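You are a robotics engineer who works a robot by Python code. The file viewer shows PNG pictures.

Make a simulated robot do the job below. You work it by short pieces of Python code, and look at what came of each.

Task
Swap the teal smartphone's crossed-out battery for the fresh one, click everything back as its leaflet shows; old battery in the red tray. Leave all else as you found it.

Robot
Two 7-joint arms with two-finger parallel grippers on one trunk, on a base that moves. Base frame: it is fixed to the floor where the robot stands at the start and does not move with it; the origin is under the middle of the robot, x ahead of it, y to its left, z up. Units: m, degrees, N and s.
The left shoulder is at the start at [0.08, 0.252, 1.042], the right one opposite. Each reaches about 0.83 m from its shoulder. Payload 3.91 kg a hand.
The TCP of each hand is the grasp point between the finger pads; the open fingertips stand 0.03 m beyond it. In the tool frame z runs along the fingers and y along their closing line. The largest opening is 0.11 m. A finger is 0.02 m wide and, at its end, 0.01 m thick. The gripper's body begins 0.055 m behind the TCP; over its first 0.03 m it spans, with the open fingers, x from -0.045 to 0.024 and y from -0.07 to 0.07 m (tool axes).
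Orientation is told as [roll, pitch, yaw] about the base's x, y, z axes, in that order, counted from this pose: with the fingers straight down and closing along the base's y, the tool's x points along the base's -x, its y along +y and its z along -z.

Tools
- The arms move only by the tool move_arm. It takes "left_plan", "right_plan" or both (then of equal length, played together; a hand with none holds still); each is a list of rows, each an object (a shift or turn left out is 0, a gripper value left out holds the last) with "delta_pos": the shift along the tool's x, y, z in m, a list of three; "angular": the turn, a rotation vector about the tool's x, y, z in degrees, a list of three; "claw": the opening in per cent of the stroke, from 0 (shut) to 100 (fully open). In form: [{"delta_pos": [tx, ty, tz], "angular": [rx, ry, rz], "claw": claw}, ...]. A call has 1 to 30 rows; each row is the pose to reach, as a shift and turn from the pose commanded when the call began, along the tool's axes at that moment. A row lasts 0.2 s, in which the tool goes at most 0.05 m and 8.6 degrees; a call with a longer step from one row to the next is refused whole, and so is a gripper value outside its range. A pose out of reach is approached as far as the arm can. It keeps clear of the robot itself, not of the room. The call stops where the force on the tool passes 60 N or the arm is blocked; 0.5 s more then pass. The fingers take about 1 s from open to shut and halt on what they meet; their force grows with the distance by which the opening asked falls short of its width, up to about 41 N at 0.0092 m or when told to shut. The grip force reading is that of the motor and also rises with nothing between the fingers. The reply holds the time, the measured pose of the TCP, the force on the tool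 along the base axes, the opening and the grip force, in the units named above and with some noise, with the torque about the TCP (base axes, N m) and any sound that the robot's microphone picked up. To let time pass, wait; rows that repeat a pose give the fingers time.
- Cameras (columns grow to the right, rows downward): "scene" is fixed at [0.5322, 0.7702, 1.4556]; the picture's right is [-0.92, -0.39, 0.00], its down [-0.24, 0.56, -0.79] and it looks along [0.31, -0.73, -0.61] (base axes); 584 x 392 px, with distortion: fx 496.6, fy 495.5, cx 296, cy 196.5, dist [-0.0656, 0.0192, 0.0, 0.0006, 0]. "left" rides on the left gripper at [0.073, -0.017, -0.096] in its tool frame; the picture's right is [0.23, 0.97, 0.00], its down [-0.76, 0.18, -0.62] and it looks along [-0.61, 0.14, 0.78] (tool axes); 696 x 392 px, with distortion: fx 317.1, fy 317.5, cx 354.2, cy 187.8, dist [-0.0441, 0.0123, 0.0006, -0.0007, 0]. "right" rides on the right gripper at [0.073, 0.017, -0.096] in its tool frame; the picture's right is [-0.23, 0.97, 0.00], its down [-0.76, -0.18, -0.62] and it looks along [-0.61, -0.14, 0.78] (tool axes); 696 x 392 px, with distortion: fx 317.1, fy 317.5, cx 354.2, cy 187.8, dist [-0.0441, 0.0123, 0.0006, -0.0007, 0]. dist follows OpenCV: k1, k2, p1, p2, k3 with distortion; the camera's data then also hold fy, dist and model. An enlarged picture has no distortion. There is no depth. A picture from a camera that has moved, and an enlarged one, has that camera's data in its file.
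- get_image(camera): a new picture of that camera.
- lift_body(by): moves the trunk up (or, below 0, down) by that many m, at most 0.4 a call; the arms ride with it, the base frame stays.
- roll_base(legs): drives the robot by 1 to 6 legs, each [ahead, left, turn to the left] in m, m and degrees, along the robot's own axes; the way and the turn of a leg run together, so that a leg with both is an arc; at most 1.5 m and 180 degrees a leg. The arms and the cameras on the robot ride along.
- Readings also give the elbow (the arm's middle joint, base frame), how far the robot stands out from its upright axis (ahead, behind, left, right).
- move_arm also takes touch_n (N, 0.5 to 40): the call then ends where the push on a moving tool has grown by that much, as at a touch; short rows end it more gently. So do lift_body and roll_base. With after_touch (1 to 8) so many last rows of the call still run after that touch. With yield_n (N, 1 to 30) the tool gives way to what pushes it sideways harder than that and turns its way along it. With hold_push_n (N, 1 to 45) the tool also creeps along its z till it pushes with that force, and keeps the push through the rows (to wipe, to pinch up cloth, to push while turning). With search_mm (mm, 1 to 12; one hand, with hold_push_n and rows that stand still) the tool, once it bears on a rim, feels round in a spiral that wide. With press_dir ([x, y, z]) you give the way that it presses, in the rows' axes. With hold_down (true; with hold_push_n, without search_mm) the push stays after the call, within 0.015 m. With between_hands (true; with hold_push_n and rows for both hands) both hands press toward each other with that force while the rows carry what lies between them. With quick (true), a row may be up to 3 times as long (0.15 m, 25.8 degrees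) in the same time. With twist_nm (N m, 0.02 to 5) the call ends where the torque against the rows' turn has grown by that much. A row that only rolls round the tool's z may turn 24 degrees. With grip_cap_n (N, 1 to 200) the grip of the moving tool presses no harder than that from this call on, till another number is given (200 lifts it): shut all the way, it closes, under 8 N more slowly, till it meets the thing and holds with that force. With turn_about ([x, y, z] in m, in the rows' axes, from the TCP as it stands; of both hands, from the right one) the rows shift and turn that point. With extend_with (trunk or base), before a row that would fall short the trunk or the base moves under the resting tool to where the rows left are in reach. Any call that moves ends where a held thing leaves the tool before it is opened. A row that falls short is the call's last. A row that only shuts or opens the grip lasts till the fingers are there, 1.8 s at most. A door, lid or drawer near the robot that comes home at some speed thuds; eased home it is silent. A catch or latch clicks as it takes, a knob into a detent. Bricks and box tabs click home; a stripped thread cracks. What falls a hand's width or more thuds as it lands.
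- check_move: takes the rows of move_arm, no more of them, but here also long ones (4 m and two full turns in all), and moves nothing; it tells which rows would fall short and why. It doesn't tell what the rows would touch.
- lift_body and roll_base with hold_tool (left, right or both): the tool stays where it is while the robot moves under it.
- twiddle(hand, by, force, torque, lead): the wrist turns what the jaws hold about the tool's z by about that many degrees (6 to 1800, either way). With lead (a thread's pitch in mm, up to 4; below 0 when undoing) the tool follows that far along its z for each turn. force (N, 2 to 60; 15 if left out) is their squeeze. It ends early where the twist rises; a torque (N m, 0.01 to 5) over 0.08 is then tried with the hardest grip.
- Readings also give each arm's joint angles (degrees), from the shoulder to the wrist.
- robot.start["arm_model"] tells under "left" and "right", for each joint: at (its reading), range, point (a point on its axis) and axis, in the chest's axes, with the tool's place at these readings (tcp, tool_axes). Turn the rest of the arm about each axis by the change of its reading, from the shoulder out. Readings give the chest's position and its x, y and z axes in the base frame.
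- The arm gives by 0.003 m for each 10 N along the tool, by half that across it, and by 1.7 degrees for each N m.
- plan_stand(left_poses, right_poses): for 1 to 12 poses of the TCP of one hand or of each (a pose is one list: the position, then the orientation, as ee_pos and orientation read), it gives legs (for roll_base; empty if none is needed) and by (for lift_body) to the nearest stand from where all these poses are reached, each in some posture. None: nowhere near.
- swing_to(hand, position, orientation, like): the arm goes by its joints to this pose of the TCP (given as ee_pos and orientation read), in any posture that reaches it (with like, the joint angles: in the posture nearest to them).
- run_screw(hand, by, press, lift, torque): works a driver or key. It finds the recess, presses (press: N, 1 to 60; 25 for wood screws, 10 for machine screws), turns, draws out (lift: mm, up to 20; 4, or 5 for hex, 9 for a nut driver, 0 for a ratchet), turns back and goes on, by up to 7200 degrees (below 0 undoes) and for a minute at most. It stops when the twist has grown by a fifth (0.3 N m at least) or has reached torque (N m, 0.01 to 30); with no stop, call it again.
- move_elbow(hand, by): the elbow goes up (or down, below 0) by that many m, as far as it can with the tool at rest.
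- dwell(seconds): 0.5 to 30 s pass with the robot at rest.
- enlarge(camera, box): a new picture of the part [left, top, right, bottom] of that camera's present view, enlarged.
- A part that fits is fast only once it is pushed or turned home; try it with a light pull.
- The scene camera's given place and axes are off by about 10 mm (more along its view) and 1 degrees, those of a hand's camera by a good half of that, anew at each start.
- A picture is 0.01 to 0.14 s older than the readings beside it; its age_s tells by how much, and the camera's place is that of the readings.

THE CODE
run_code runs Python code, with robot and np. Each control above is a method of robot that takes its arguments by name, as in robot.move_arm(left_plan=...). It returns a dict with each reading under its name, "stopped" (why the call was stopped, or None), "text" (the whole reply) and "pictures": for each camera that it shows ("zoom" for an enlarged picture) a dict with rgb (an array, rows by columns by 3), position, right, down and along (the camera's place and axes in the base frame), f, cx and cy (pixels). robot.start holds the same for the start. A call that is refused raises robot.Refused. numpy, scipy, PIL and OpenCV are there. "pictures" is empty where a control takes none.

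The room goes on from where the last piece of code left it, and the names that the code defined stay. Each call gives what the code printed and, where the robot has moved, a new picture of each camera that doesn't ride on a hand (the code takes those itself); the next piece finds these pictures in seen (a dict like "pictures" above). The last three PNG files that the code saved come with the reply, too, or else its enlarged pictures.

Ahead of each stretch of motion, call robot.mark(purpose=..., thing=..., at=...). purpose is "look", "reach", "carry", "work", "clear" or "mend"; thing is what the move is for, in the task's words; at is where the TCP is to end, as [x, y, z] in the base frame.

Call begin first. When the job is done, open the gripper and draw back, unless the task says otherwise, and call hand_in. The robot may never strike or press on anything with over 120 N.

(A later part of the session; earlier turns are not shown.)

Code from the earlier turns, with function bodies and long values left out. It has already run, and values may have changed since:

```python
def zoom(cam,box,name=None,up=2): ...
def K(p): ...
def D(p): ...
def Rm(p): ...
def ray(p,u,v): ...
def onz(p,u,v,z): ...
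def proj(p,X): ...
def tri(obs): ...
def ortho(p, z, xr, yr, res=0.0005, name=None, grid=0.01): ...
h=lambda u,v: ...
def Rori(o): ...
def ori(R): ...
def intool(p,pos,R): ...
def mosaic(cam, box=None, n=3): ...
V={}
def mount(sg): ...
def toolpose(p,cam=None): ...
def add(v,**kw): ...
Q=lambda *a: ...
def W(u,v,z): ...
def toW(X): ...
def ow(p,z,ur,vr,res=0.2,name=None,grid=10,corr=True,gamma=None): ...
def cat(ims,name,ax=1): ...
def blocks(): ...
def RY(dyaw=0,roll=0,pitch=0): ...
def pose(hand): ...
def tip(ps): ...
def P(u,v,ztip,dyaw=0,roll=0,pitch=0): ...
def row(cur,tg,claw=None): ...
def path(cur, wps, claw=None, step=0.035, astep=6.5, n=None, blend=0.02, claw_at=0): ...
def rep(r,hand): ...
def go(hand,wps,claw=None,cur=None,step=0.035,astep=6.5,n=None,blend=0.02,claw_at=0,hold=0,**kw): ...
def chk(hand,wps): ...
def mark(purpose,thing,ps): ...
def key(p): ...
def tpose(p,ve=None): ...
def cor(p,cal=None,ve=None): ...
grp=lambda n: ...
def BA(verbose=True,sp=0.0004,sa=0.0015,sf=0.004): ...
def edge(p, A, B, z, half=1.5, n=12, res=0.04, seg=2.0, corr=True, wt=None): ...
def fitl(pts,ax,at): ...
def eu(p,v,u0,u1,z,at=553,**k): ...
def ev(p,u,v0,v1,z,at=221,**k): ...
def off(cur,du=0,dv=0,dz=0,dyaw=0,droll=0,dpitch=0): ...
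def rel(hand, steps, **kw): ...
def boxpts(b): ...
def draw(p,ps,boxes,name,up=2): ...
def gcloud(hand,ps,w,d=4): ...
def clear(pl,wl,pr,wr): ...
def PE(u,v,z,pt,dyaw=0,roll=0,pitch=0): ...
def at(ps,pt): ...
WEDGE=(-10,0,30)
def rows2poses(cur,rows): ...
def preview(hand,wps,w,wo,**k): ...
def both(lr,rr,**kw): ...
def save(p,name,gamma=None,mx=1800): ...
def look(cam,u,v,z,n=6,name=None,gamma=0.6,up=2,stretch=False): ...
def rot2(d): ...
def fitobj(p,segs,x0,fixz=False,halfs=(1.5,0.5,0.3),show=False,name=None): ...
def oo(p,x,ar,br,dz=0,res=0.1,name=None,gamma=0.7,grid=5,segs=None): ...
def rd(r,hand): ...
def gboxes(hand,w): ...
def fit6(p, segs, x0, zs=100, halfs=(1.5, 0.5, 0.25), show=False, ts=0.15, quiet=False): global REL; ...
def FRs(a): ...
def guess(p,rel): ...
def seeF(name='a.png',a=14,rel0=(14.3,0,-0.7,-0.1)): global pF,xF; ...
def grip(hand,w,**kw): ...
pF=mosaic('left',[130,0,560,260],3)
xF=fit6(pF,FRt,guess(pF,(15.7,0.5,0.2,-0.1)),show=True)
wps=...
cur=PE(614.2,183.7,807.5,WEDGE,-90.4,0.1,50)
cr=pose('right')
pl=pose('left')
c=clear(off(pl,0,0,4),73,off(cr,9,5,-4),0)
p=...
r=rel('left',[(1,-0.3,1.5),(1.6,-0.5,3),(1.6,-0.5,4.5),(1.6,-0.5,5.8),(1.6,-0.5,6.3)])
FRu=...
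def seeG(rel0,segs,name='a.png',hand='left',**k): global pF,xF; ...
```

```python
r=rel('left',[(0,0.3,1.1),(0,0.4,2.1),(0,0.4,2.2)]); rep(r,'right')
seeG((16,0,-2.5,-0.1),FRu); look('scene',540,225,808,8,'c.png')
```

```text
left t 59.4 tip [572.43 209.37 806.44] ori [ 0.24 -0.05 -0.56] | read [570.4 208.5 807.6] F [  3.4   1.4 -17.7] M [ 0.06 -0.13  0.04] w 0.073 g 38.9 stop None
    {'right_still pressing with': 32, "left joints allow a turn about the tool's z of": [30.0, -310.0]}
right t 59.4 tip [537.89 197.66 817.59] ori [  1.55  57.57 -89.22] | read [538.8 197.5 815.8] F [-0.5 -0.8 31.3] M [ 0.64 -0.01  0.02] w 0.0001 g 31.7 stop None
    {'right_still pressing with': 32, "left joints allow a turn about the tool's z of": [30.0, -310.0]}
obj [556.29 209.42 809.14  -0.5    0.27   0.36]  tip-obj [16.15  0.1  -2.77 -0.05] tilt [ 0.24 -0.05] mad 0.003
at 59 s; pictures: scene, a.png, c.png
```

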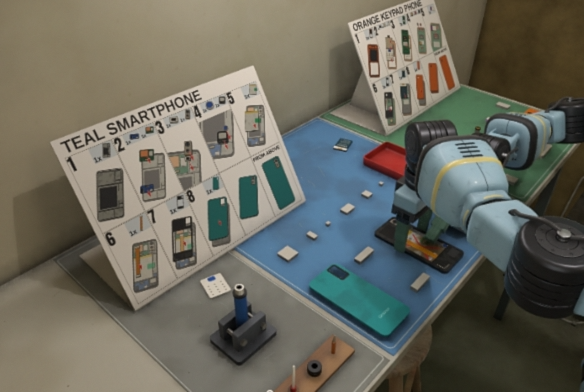

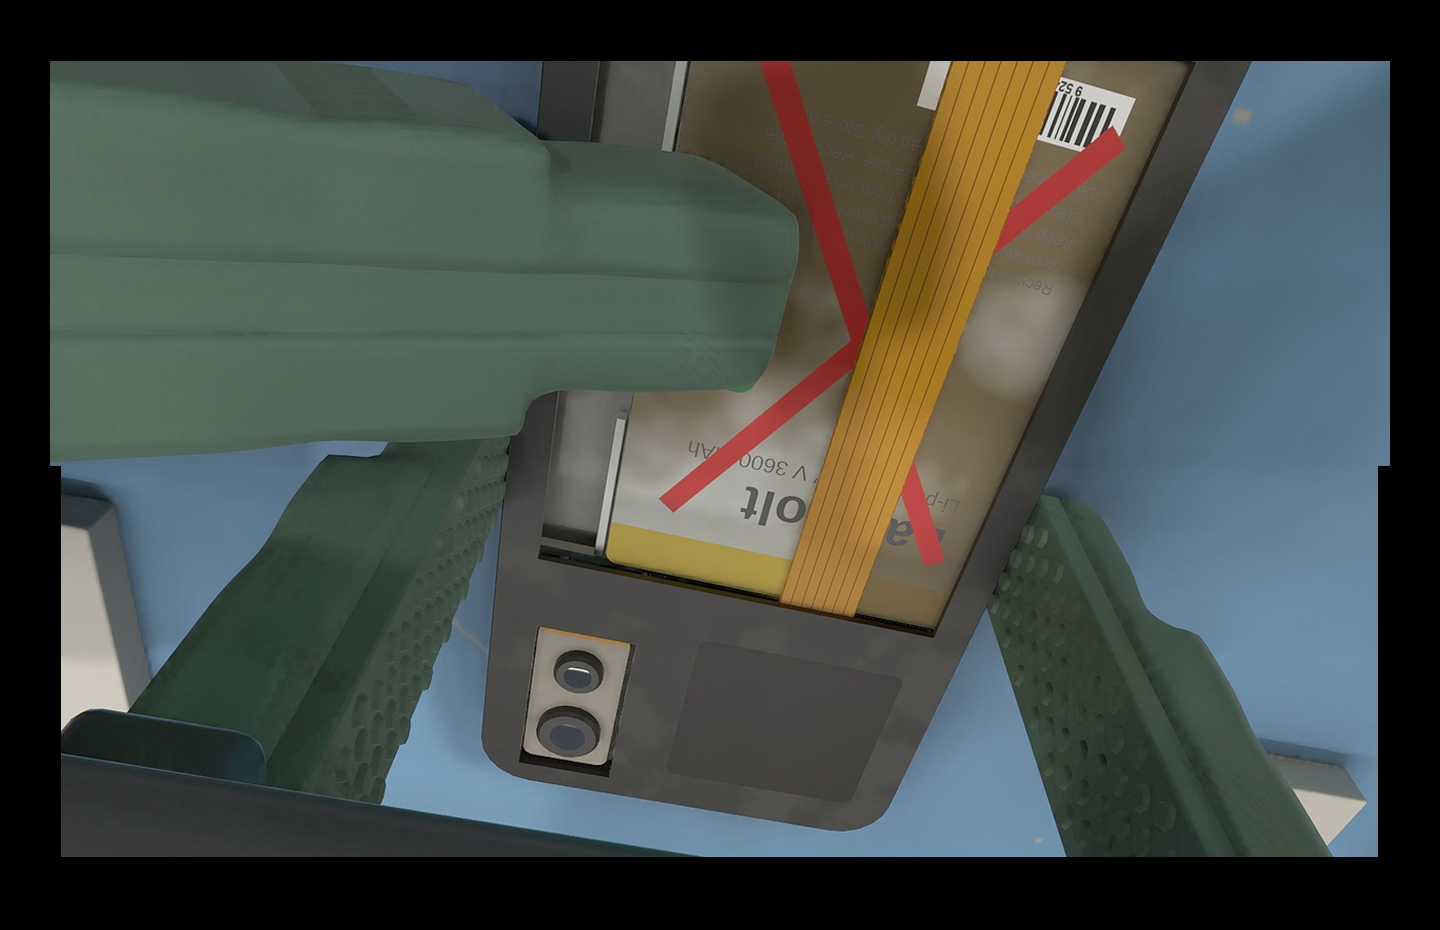

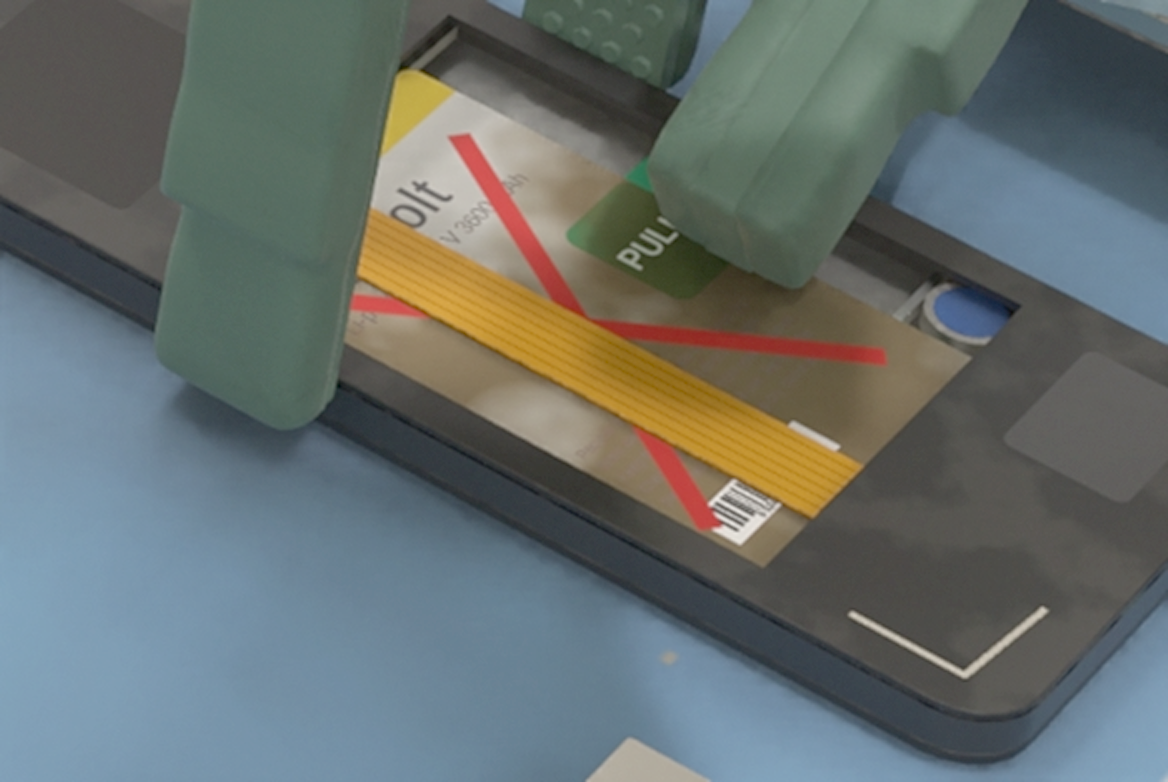

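```python
r=rel('left',[(0.4,0.1,0.8),(0.6,0.2,1.5),(0.6,0.2,1.6)]); rep(r,'right')
seeG((16,0,-2.5,-0.1),FRu); look('scene',540,225,808,8,'c.png')
```

```text
left t 60.3 tip [573.07 207.59 817.11] ori [ 0.3  -0.48 -0.58] | read [572.5 208.  817.8] F [ 0.8 -1.  -4.6] M [ 0.05 -0.15  0.04] w 0.0722 g 37.0 stop None
    {'right_still pressing with': 32, "left joints allow a turn about the tool's z of": [20.0, -320.0], 'heard': 'pop'}
right t 60.3 tip [537.75 197.71 815.62] ori [  1.93  57.55 -89.04] | read [538.8 197.5 815.8] F [ 0.5 -0.7 31.9] M [ 0.55 -0.04  0.04] w 0.0001 g 32.3 stop None
    {'right_still pressing with': 32, "left joints allow a turn about the tool's z of": [20.0, -320.0], 'heard': 'pop'}
obj [554.11 205.68 822.89   1.63   0.04   0.04]  tip-obj [19.01  1.36 -5.79 -2.21] tilt [ 0.3  -0.48] mad 0.041
at 60 s; pictures: scene, a.png, c.png
```

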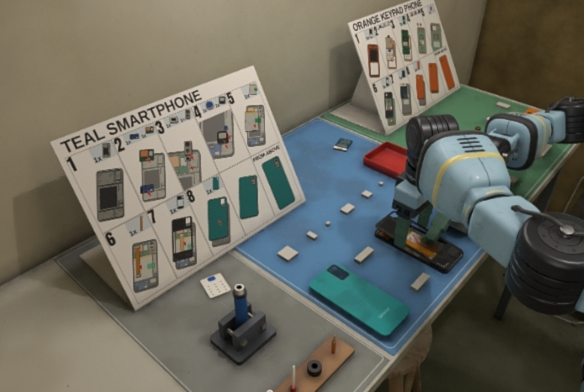

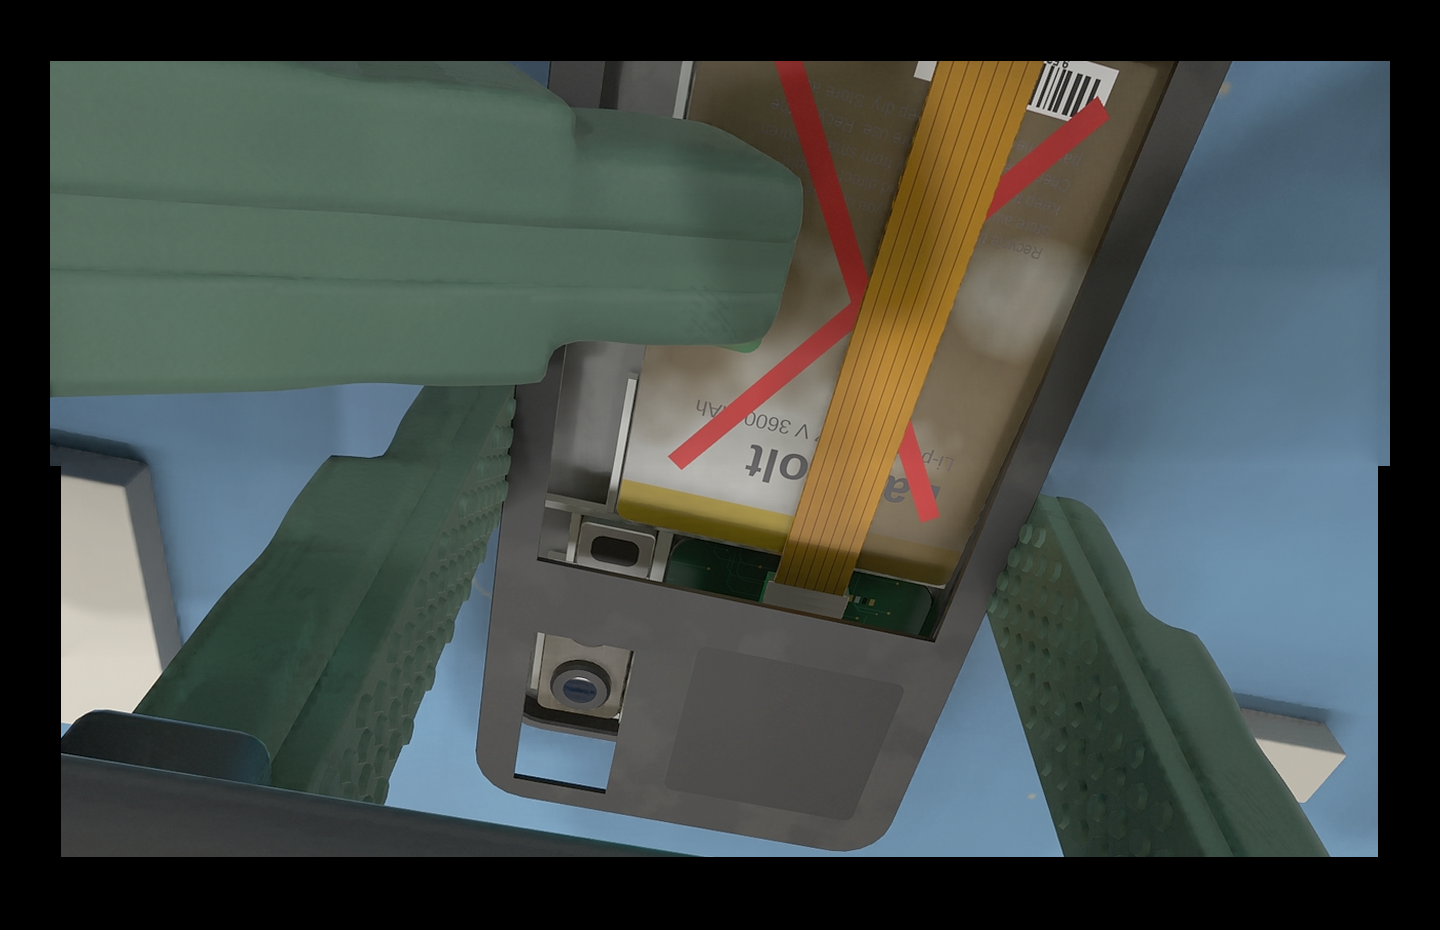

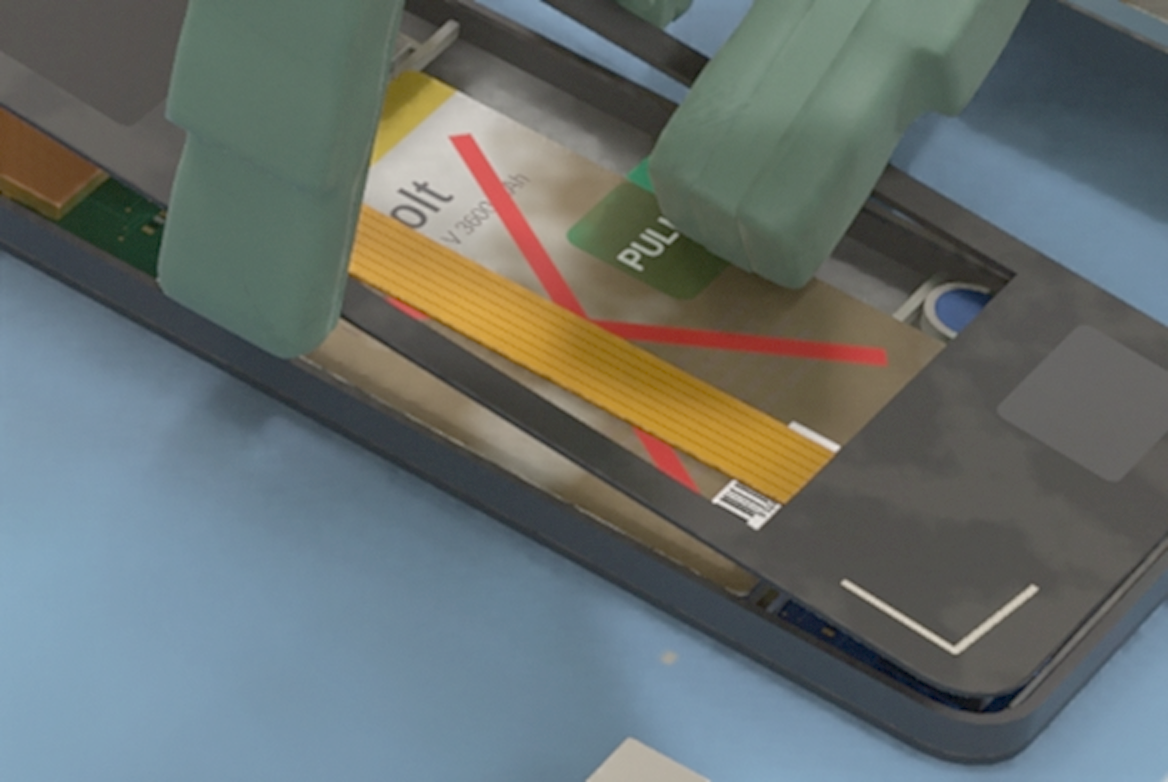

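```python
mark('clear',"teal smartphone's body",off(pose('right'),0,-45,38))
r=rel('right',[(0,-0.5,9),(0,-1,19),(0,-4,31),(0,-16,43),(0,-34,51),(0,-45,54)]); rep(r,'left')
print(at(pose('right'),WEDGE))
pF=mosaic('left',[130,0,560,290],3); save(pF,'a.png',0.7)
FRv=[(-30,36.8,2,36.8,0),(36,36.8,66,36.8,0),(-34,-36.8,0,-36.8,0),(42,-36.8,66,-36.8,0),(33.05,-29,33.05,3,0),(33.05,19,33.05,29,0),(80.65,-10,80.65,25,0)]
import inspect
def fitT(p,segs,rel0,tilts,halfs=(1.5,0.8,0.4,0.25)):
    g=guess(p,rel0); g[2]-=np.radians(tilts)@np.array(rel0[:2]); return fit6(p,segs,np.r_[g,tilts],ts=30,halfs=[min(h_,0.99) for h_ in halfs],show=True)
xF=fitT(pF,FRv,(16.1,0,-2.8,0),(5,0))
V['r6']=mosaic('right',[100,0,696,300],3); save(V['r6'],'b.png',0.7)
```

```text
right t 61.9 tip [539.19 153.42 852.29] ori [  0.2   55.09 -90.36] | read [539.1 153.3 851.7] F [ 0.3 -0.2  0.2] M [ 0.01 -0.01 -0.04] w 0.0001 g 32.1 stop None
    {"right joints allow a turn about the tool's z of": [190.0, -160.0]}
left t 61.9 tip [575.16 209.75 816.73] ori [ 0.22  0.03 -0.65] | read [572.8 209.9 816.9] F [-0.5 -0.5  0. ] M [-0.03  0.01  0.  ] w 0.0722 g 35.7 stop None
    {"right joints allow a turn about the tool's z of": [190.0, -160.0]}
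[539.1509 147.6954 844.0898]
   res [(-0.03, 0.03), (0.05, 0.02), (0.06, 0.1), (-0.14, 0.03), (-0.01, 0.01), (-0.03, 0.01), (0.02, 0.04)]
obj [559.31 209.89 817.71  -0.5    3.6    0.97]  tip-obj [15.86  0.   -1.98 -0.15] tilt [0.22 0.03] mad 0.032
at 62 s; pictures: scene, a.png, b.png
```

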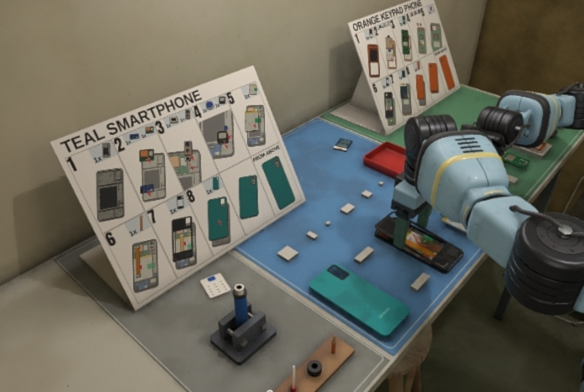

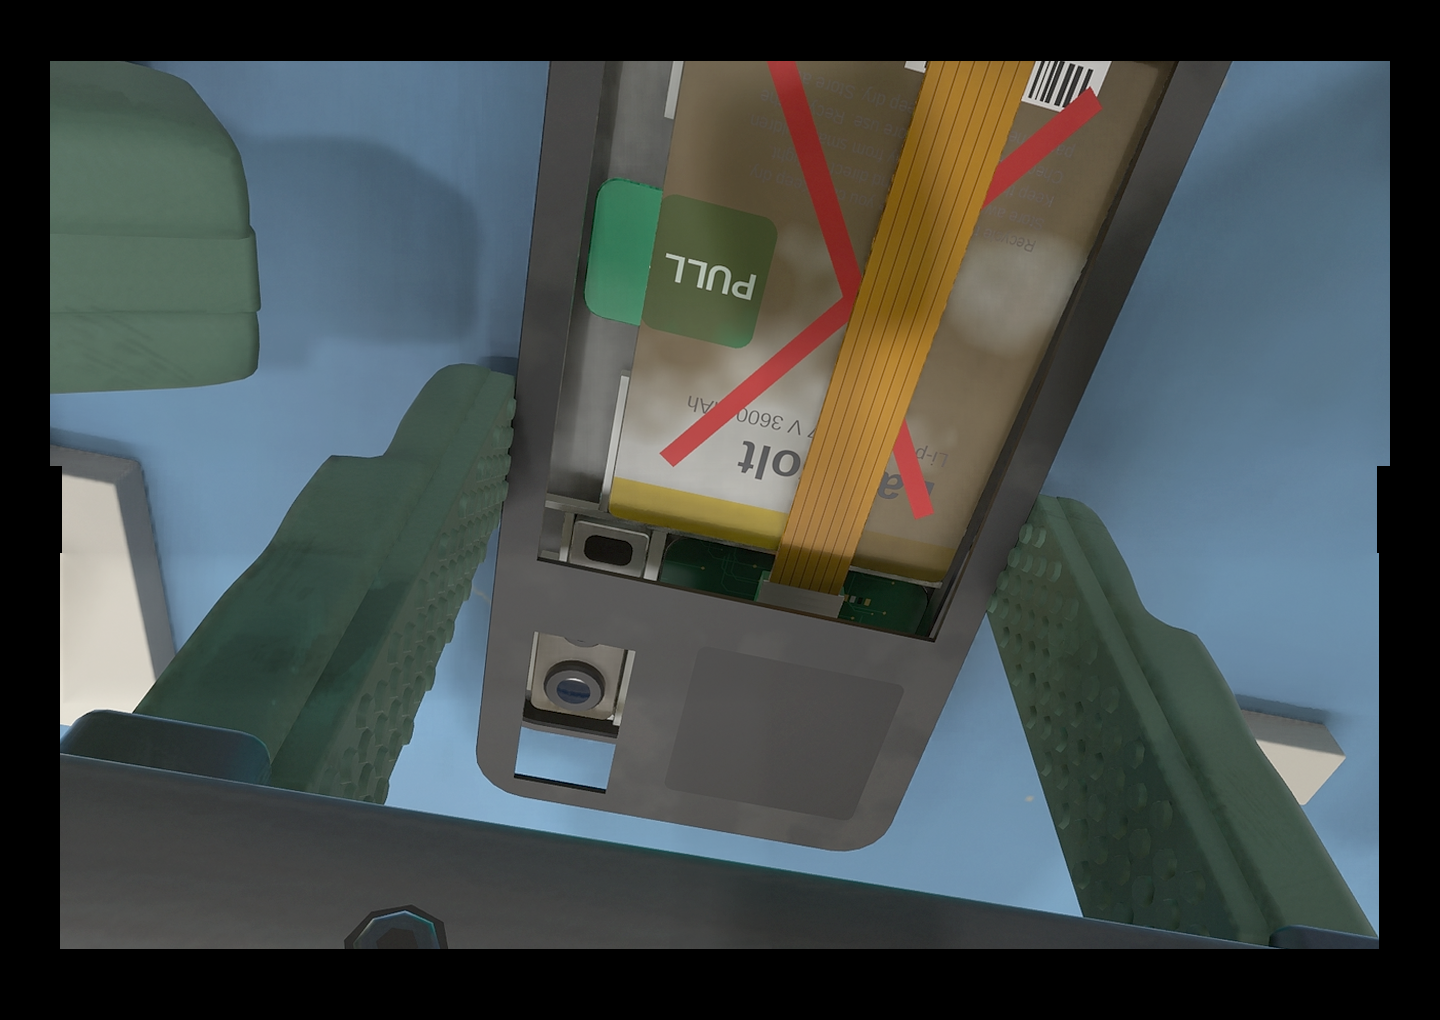

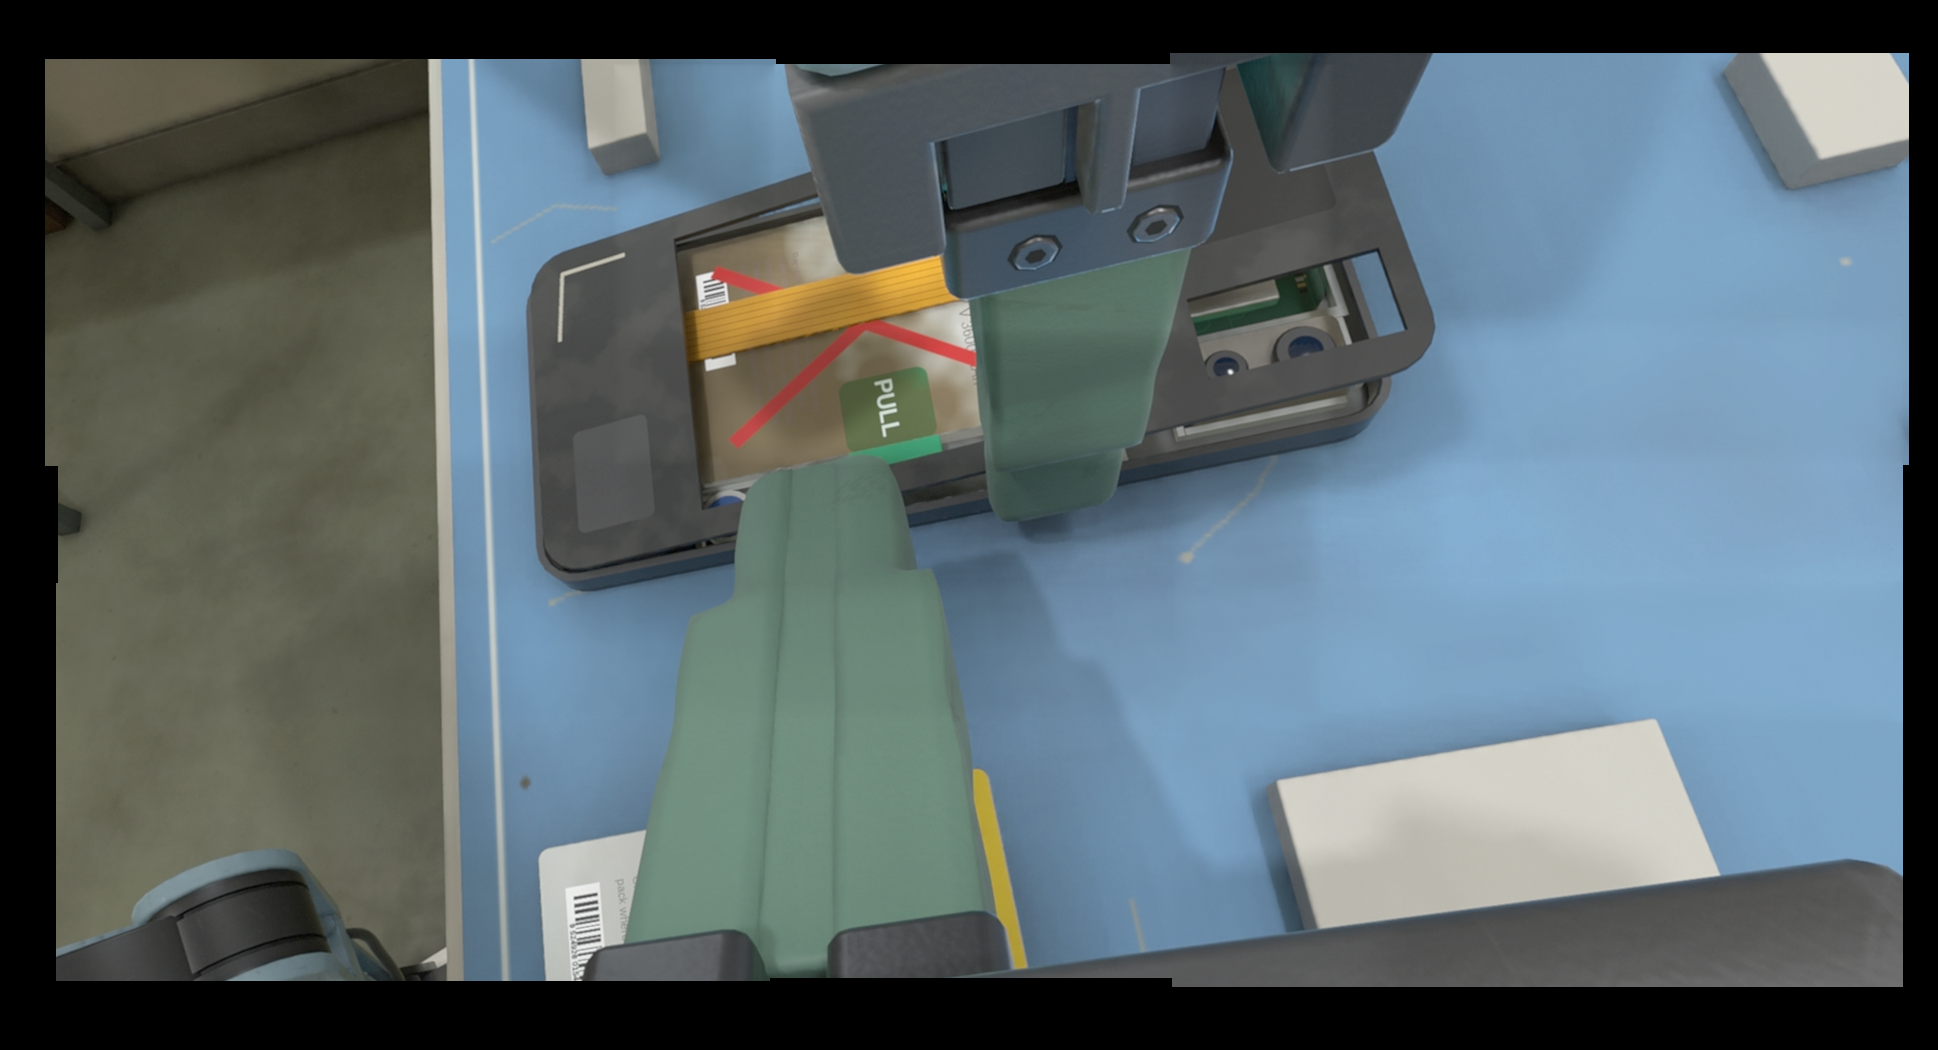

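```python
cl=pose('left')
mark('carry',"teal smartphone's inner frame",P(574.4,300,809.4,-0.5,-0.4,3.6))
r=go('left',[off(cl,0,0,16,0,0,1.5),P(575.2,300,828,-0.5,-0.4,3.6),P(575.2,300,814.5,-0.5,-0.4,3.6)],blend=0.012,step=0.025)
r=rel('left',[(0,0,-1.5),(0,0,-3)]+[(0,0,-3.8-0.7*i) for i in range(8)],touch_n=2)
pF=mosaic('left',[130,0,560,290],3); save(pF,'a.png',0.7)
xF=fitT(pF,FRv,(15.8,0,-2,-0.1),(0,0.4))
V['r7']=mosaic('right',[150,0,620,230],4); save(V['r7'],'b.png',0.7)
```

```text
left t 64.3 tip [571.12 297.36 815.45] ori [-0.45  3.32 -0.17] | read [569.4 296.9 814.3] F [-0.3  0.7 -0.1] M [ 0.03 -0.04  0.01] w 0.0722 g 36.0 stop None
    {"left joints allow a turn about the tool's z of": [10.0, -320.0]}
left t 66.2 tip [572.29 296.3  809.98] ori [-0.51  3.64 -0.25] | read [570.4 296.2 810.7] F [ 0.3 -0.8  0. ] M [-0.03  0.04  0.  ] w 0.0722 g 36.7 stop stopped in row 7 (left hand): the force on the tool changed by as much as was asked; the commanded pose now lies on the row's line, as far along as the tool got
    {"left joints allow a turn about the tool's z of": [10.0, -320.0], 'stopped in row 7 (left hand)': "the force on the tool changed by as much as was asked; the commanded pose now lies on the row's line, as far along as the tool got"}
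   res [(-0.01, 0.01), (-0.0, 0.01), (0.01, 0.09), (-0.0, 0.02), (0.0, 0.0), (-0.02, 0.01), (0.0, 0.02)]
obj [556.27 296.32 812.08  -0.29   1.03   0.22]  tip-obj [16.02  0.05 -2.39  0.04] tilt [-0.51  3.64] mad 0.007
at 66 s; pictures: scene, a.png, b.png
```

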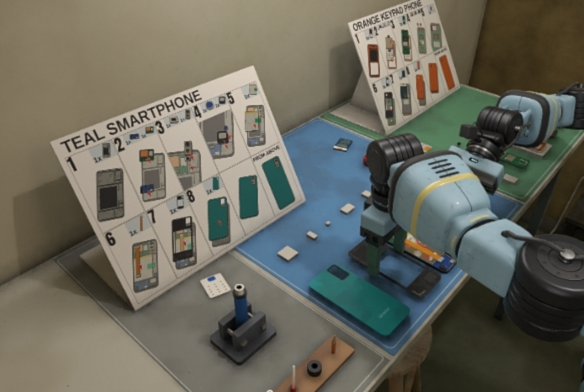

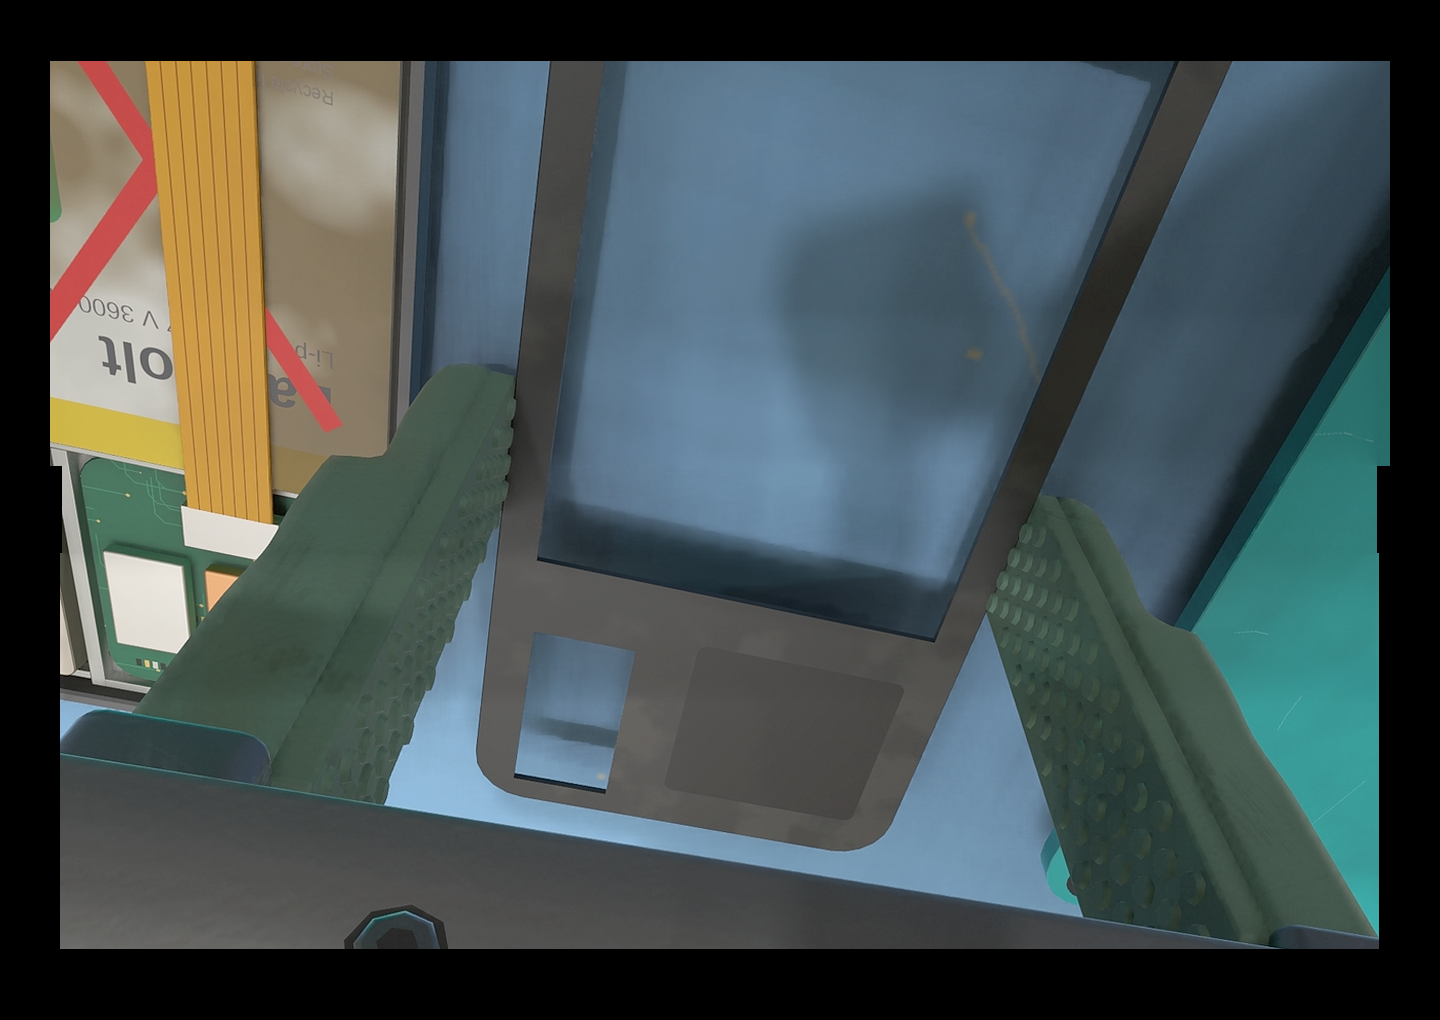

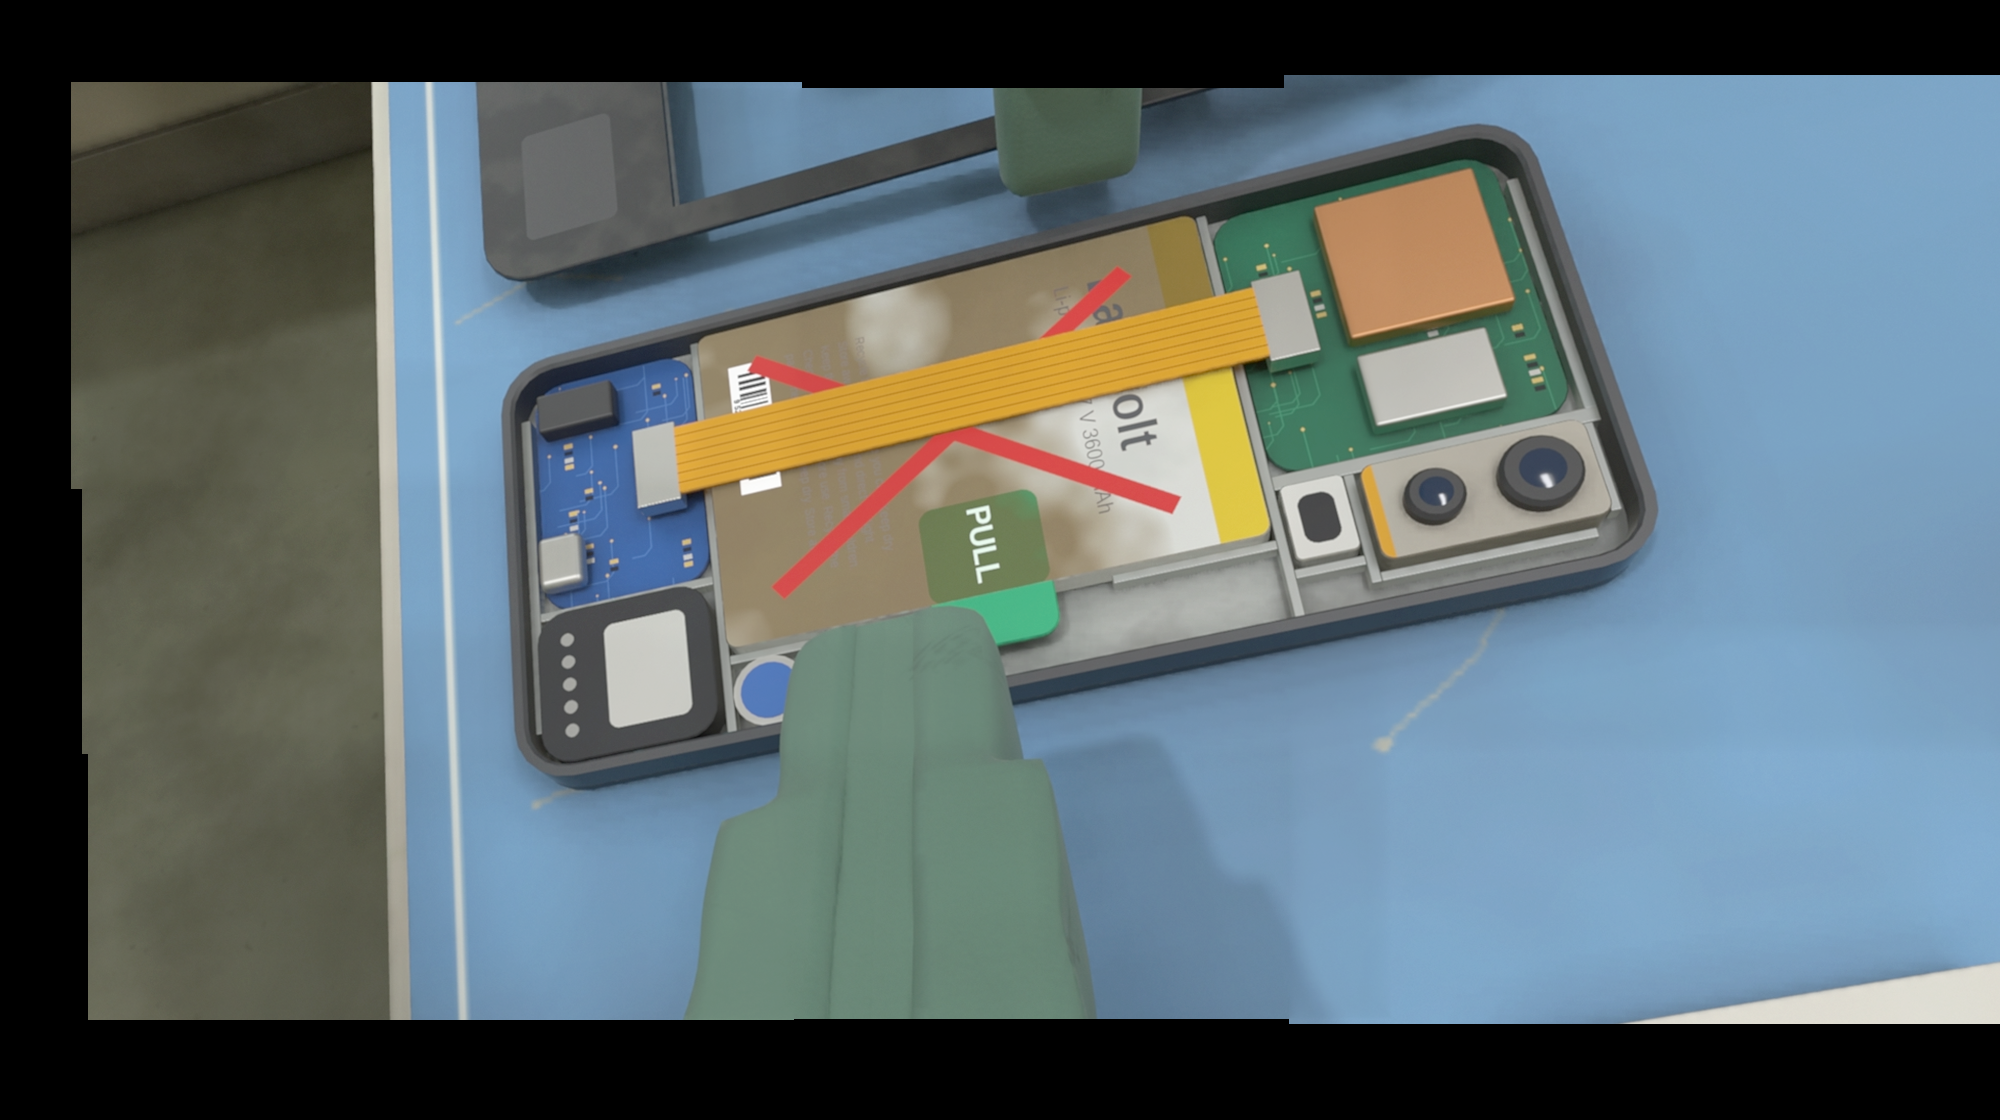

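```python
cl=pose('left')
r=robot.move_arm(left_plan=[row(cl,off(cl,1,2,-0.3,0,0.2,0.5)),row(cl,off(cl,1.5,3.5,-1.1,0,0.2,0.95)),row(cl,off(cl,1.5,3.5,-1.3,0,0.2,1.0)),row(cl,off(cl,1.5,3.5,-1.3,0,0.2,1.0),79)]); rep(r,'left')
V['l12']=mosaic('left',[0,0,560,290],3); save(V['l12'],'a.png',0.7)
xA=fitT(V['l12'],FRv,(16,0,-2.2,0),(0,0.3))
BODYr=[(-60,37.1,60,37.1,0),(10,-37.1,60,-37.1,0),(81,-22,81,22,0),(-81,-22,-81,22,0)]
xB=fit6(V['r7'],BODYr,[556.3,209,808.6,-0.5],show=True,zs=1)
oo(V['r7'],xB,(-85,85),(-42,42),res=0.11,name='b.png')
```

```text
left t 67.3 tip [575.27 302.49 810.16] ori [-0.05  4.67 -0.23] | read [573.3 301.3 810. ] F [-0.5  0.2  0.7] M [ 0.01 -0.01  0.  ] w 0.0794 g 0.0 stop None
    {"left joints allow a turn about the tool's z of": [10.0, -330.0]}
   res [(0.02, 0.02), (-0.02, 0.02), (-0.01, 0.07), (0.05, 0.01), (0.05, 0.1), (0.06, 0.08), (-0.06, 0.08)]
obj [559.51 301.66 810.27  -0.35   0.32   3.32]  tip-obj [15.75  0.93 -0.26  0.12] tilt [-0.05  4.67] mad 0.04
   res [(-0.0, 0.01), (-0.0, 0.01), (0.0, 0.02), (-0.0, 0.01)]
obj [554.87 209.13 808.59  -0.59  -0.01  -0.2 ]  tip-obj [-15.08 -55.42  43.2  -89.87] tilt [ 0.06 55.07] mad 0.003
at 67 s; pictures: scene, a.png, b.png
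```

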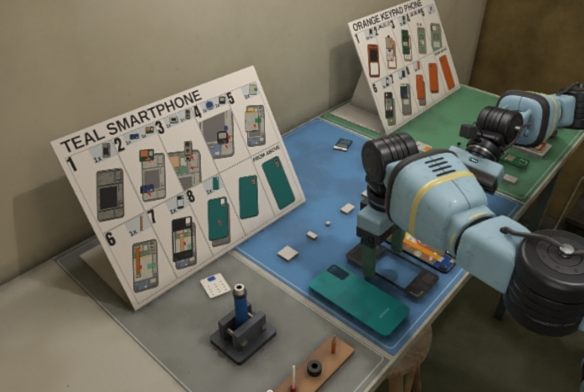

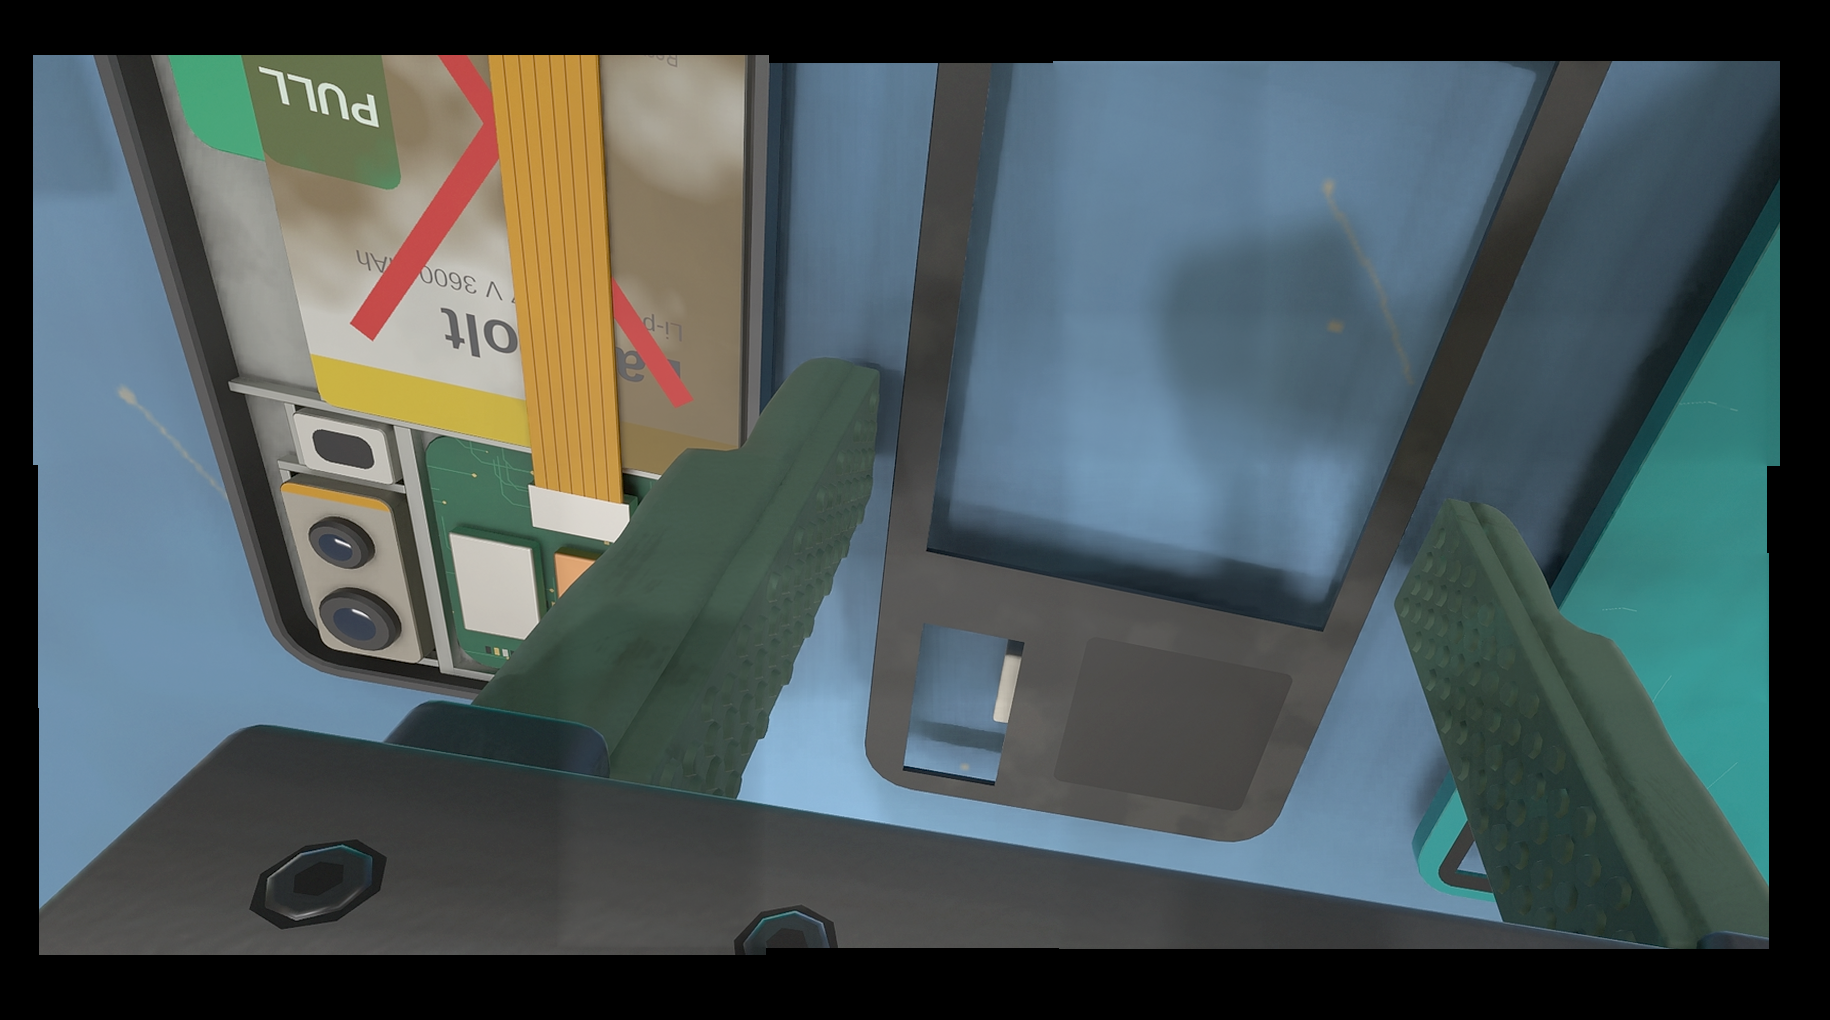

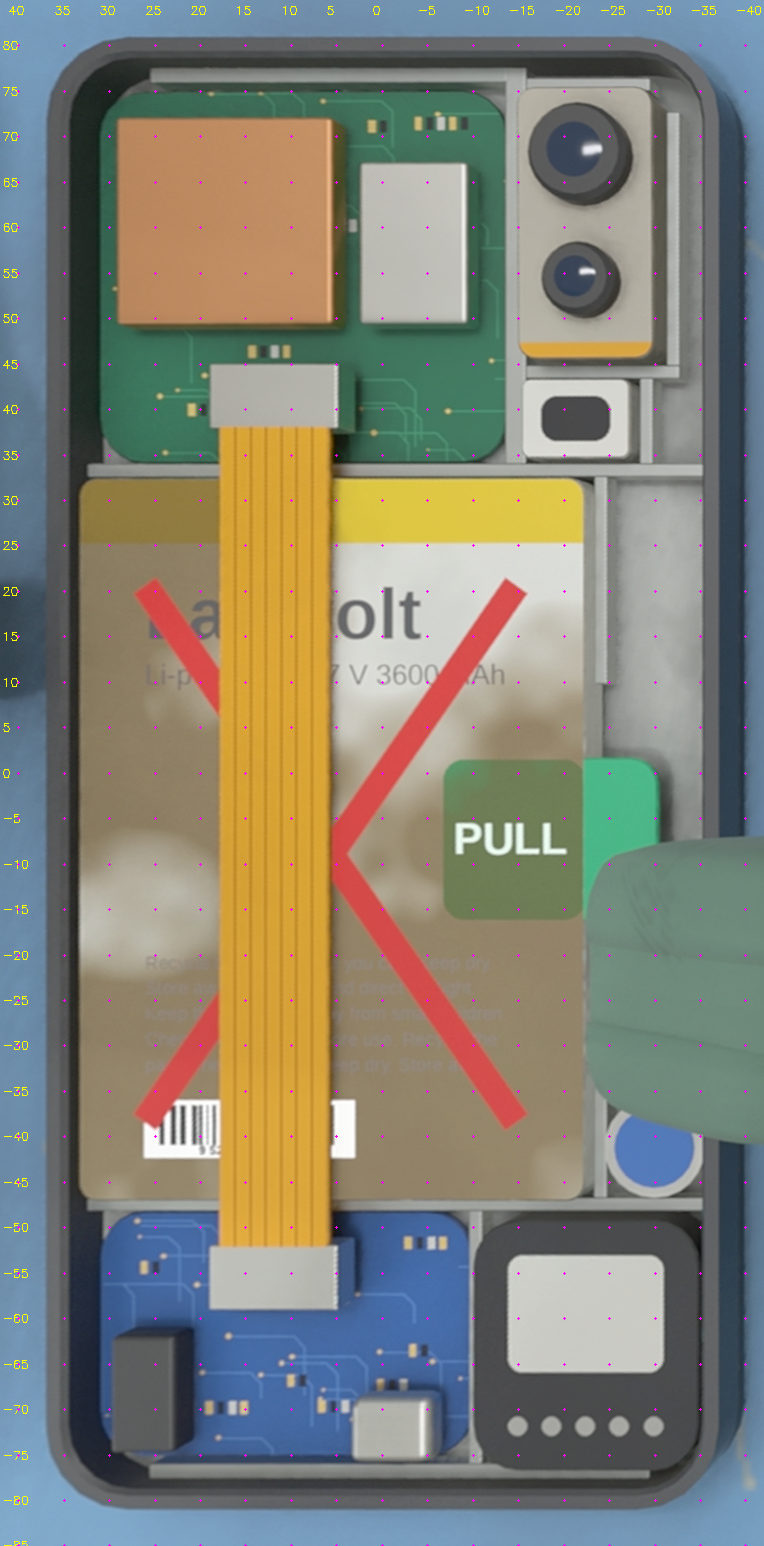

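```python
BODYl=[(-12,37.1,15,37.1,0),(-5,-37.1,60,-37.1,0),(81,-24,81,-10,0),(-10,35.25,20,35.25,0)]
xBl=fit6(V['l12'],BODYl,[556.5,209.5,808.6,-0.5],show=True,zs=0.5,halfs=(0.9,0.5,0.25))
cat([oo(V['l12'],xBl,(-15,85),(-42,42),res=0.095,segs=BODYl),oo(V['r7'],xB,(-15,85),(-42,42),res=0.095)],'a.png')
print(toW(cor(V['l12'],ve={})['position']),toW(cor(V['r7'],ve={})['position']))
qa=look('right',596,220,807,9,'b.png',0.7); qb=look('right',500,220,807,9,'c.png',0.7)
```

```text
res [(-0.22, 0.0), (0.0, 0.01), (-0.0, 0.02), (0.03, 0.01)]
obj [556.61 209.33 808.54  -0.67   0.05  -0.02]  tip-obj [17.57 93.37  1.63  0.44] tilt [-0.05  4.67] mad 0.004
[519.2505 284.8425 935.6363] [555.3543  99.903  972.1755]
at 67 s; pictures: a.png, b.png, c.png
```

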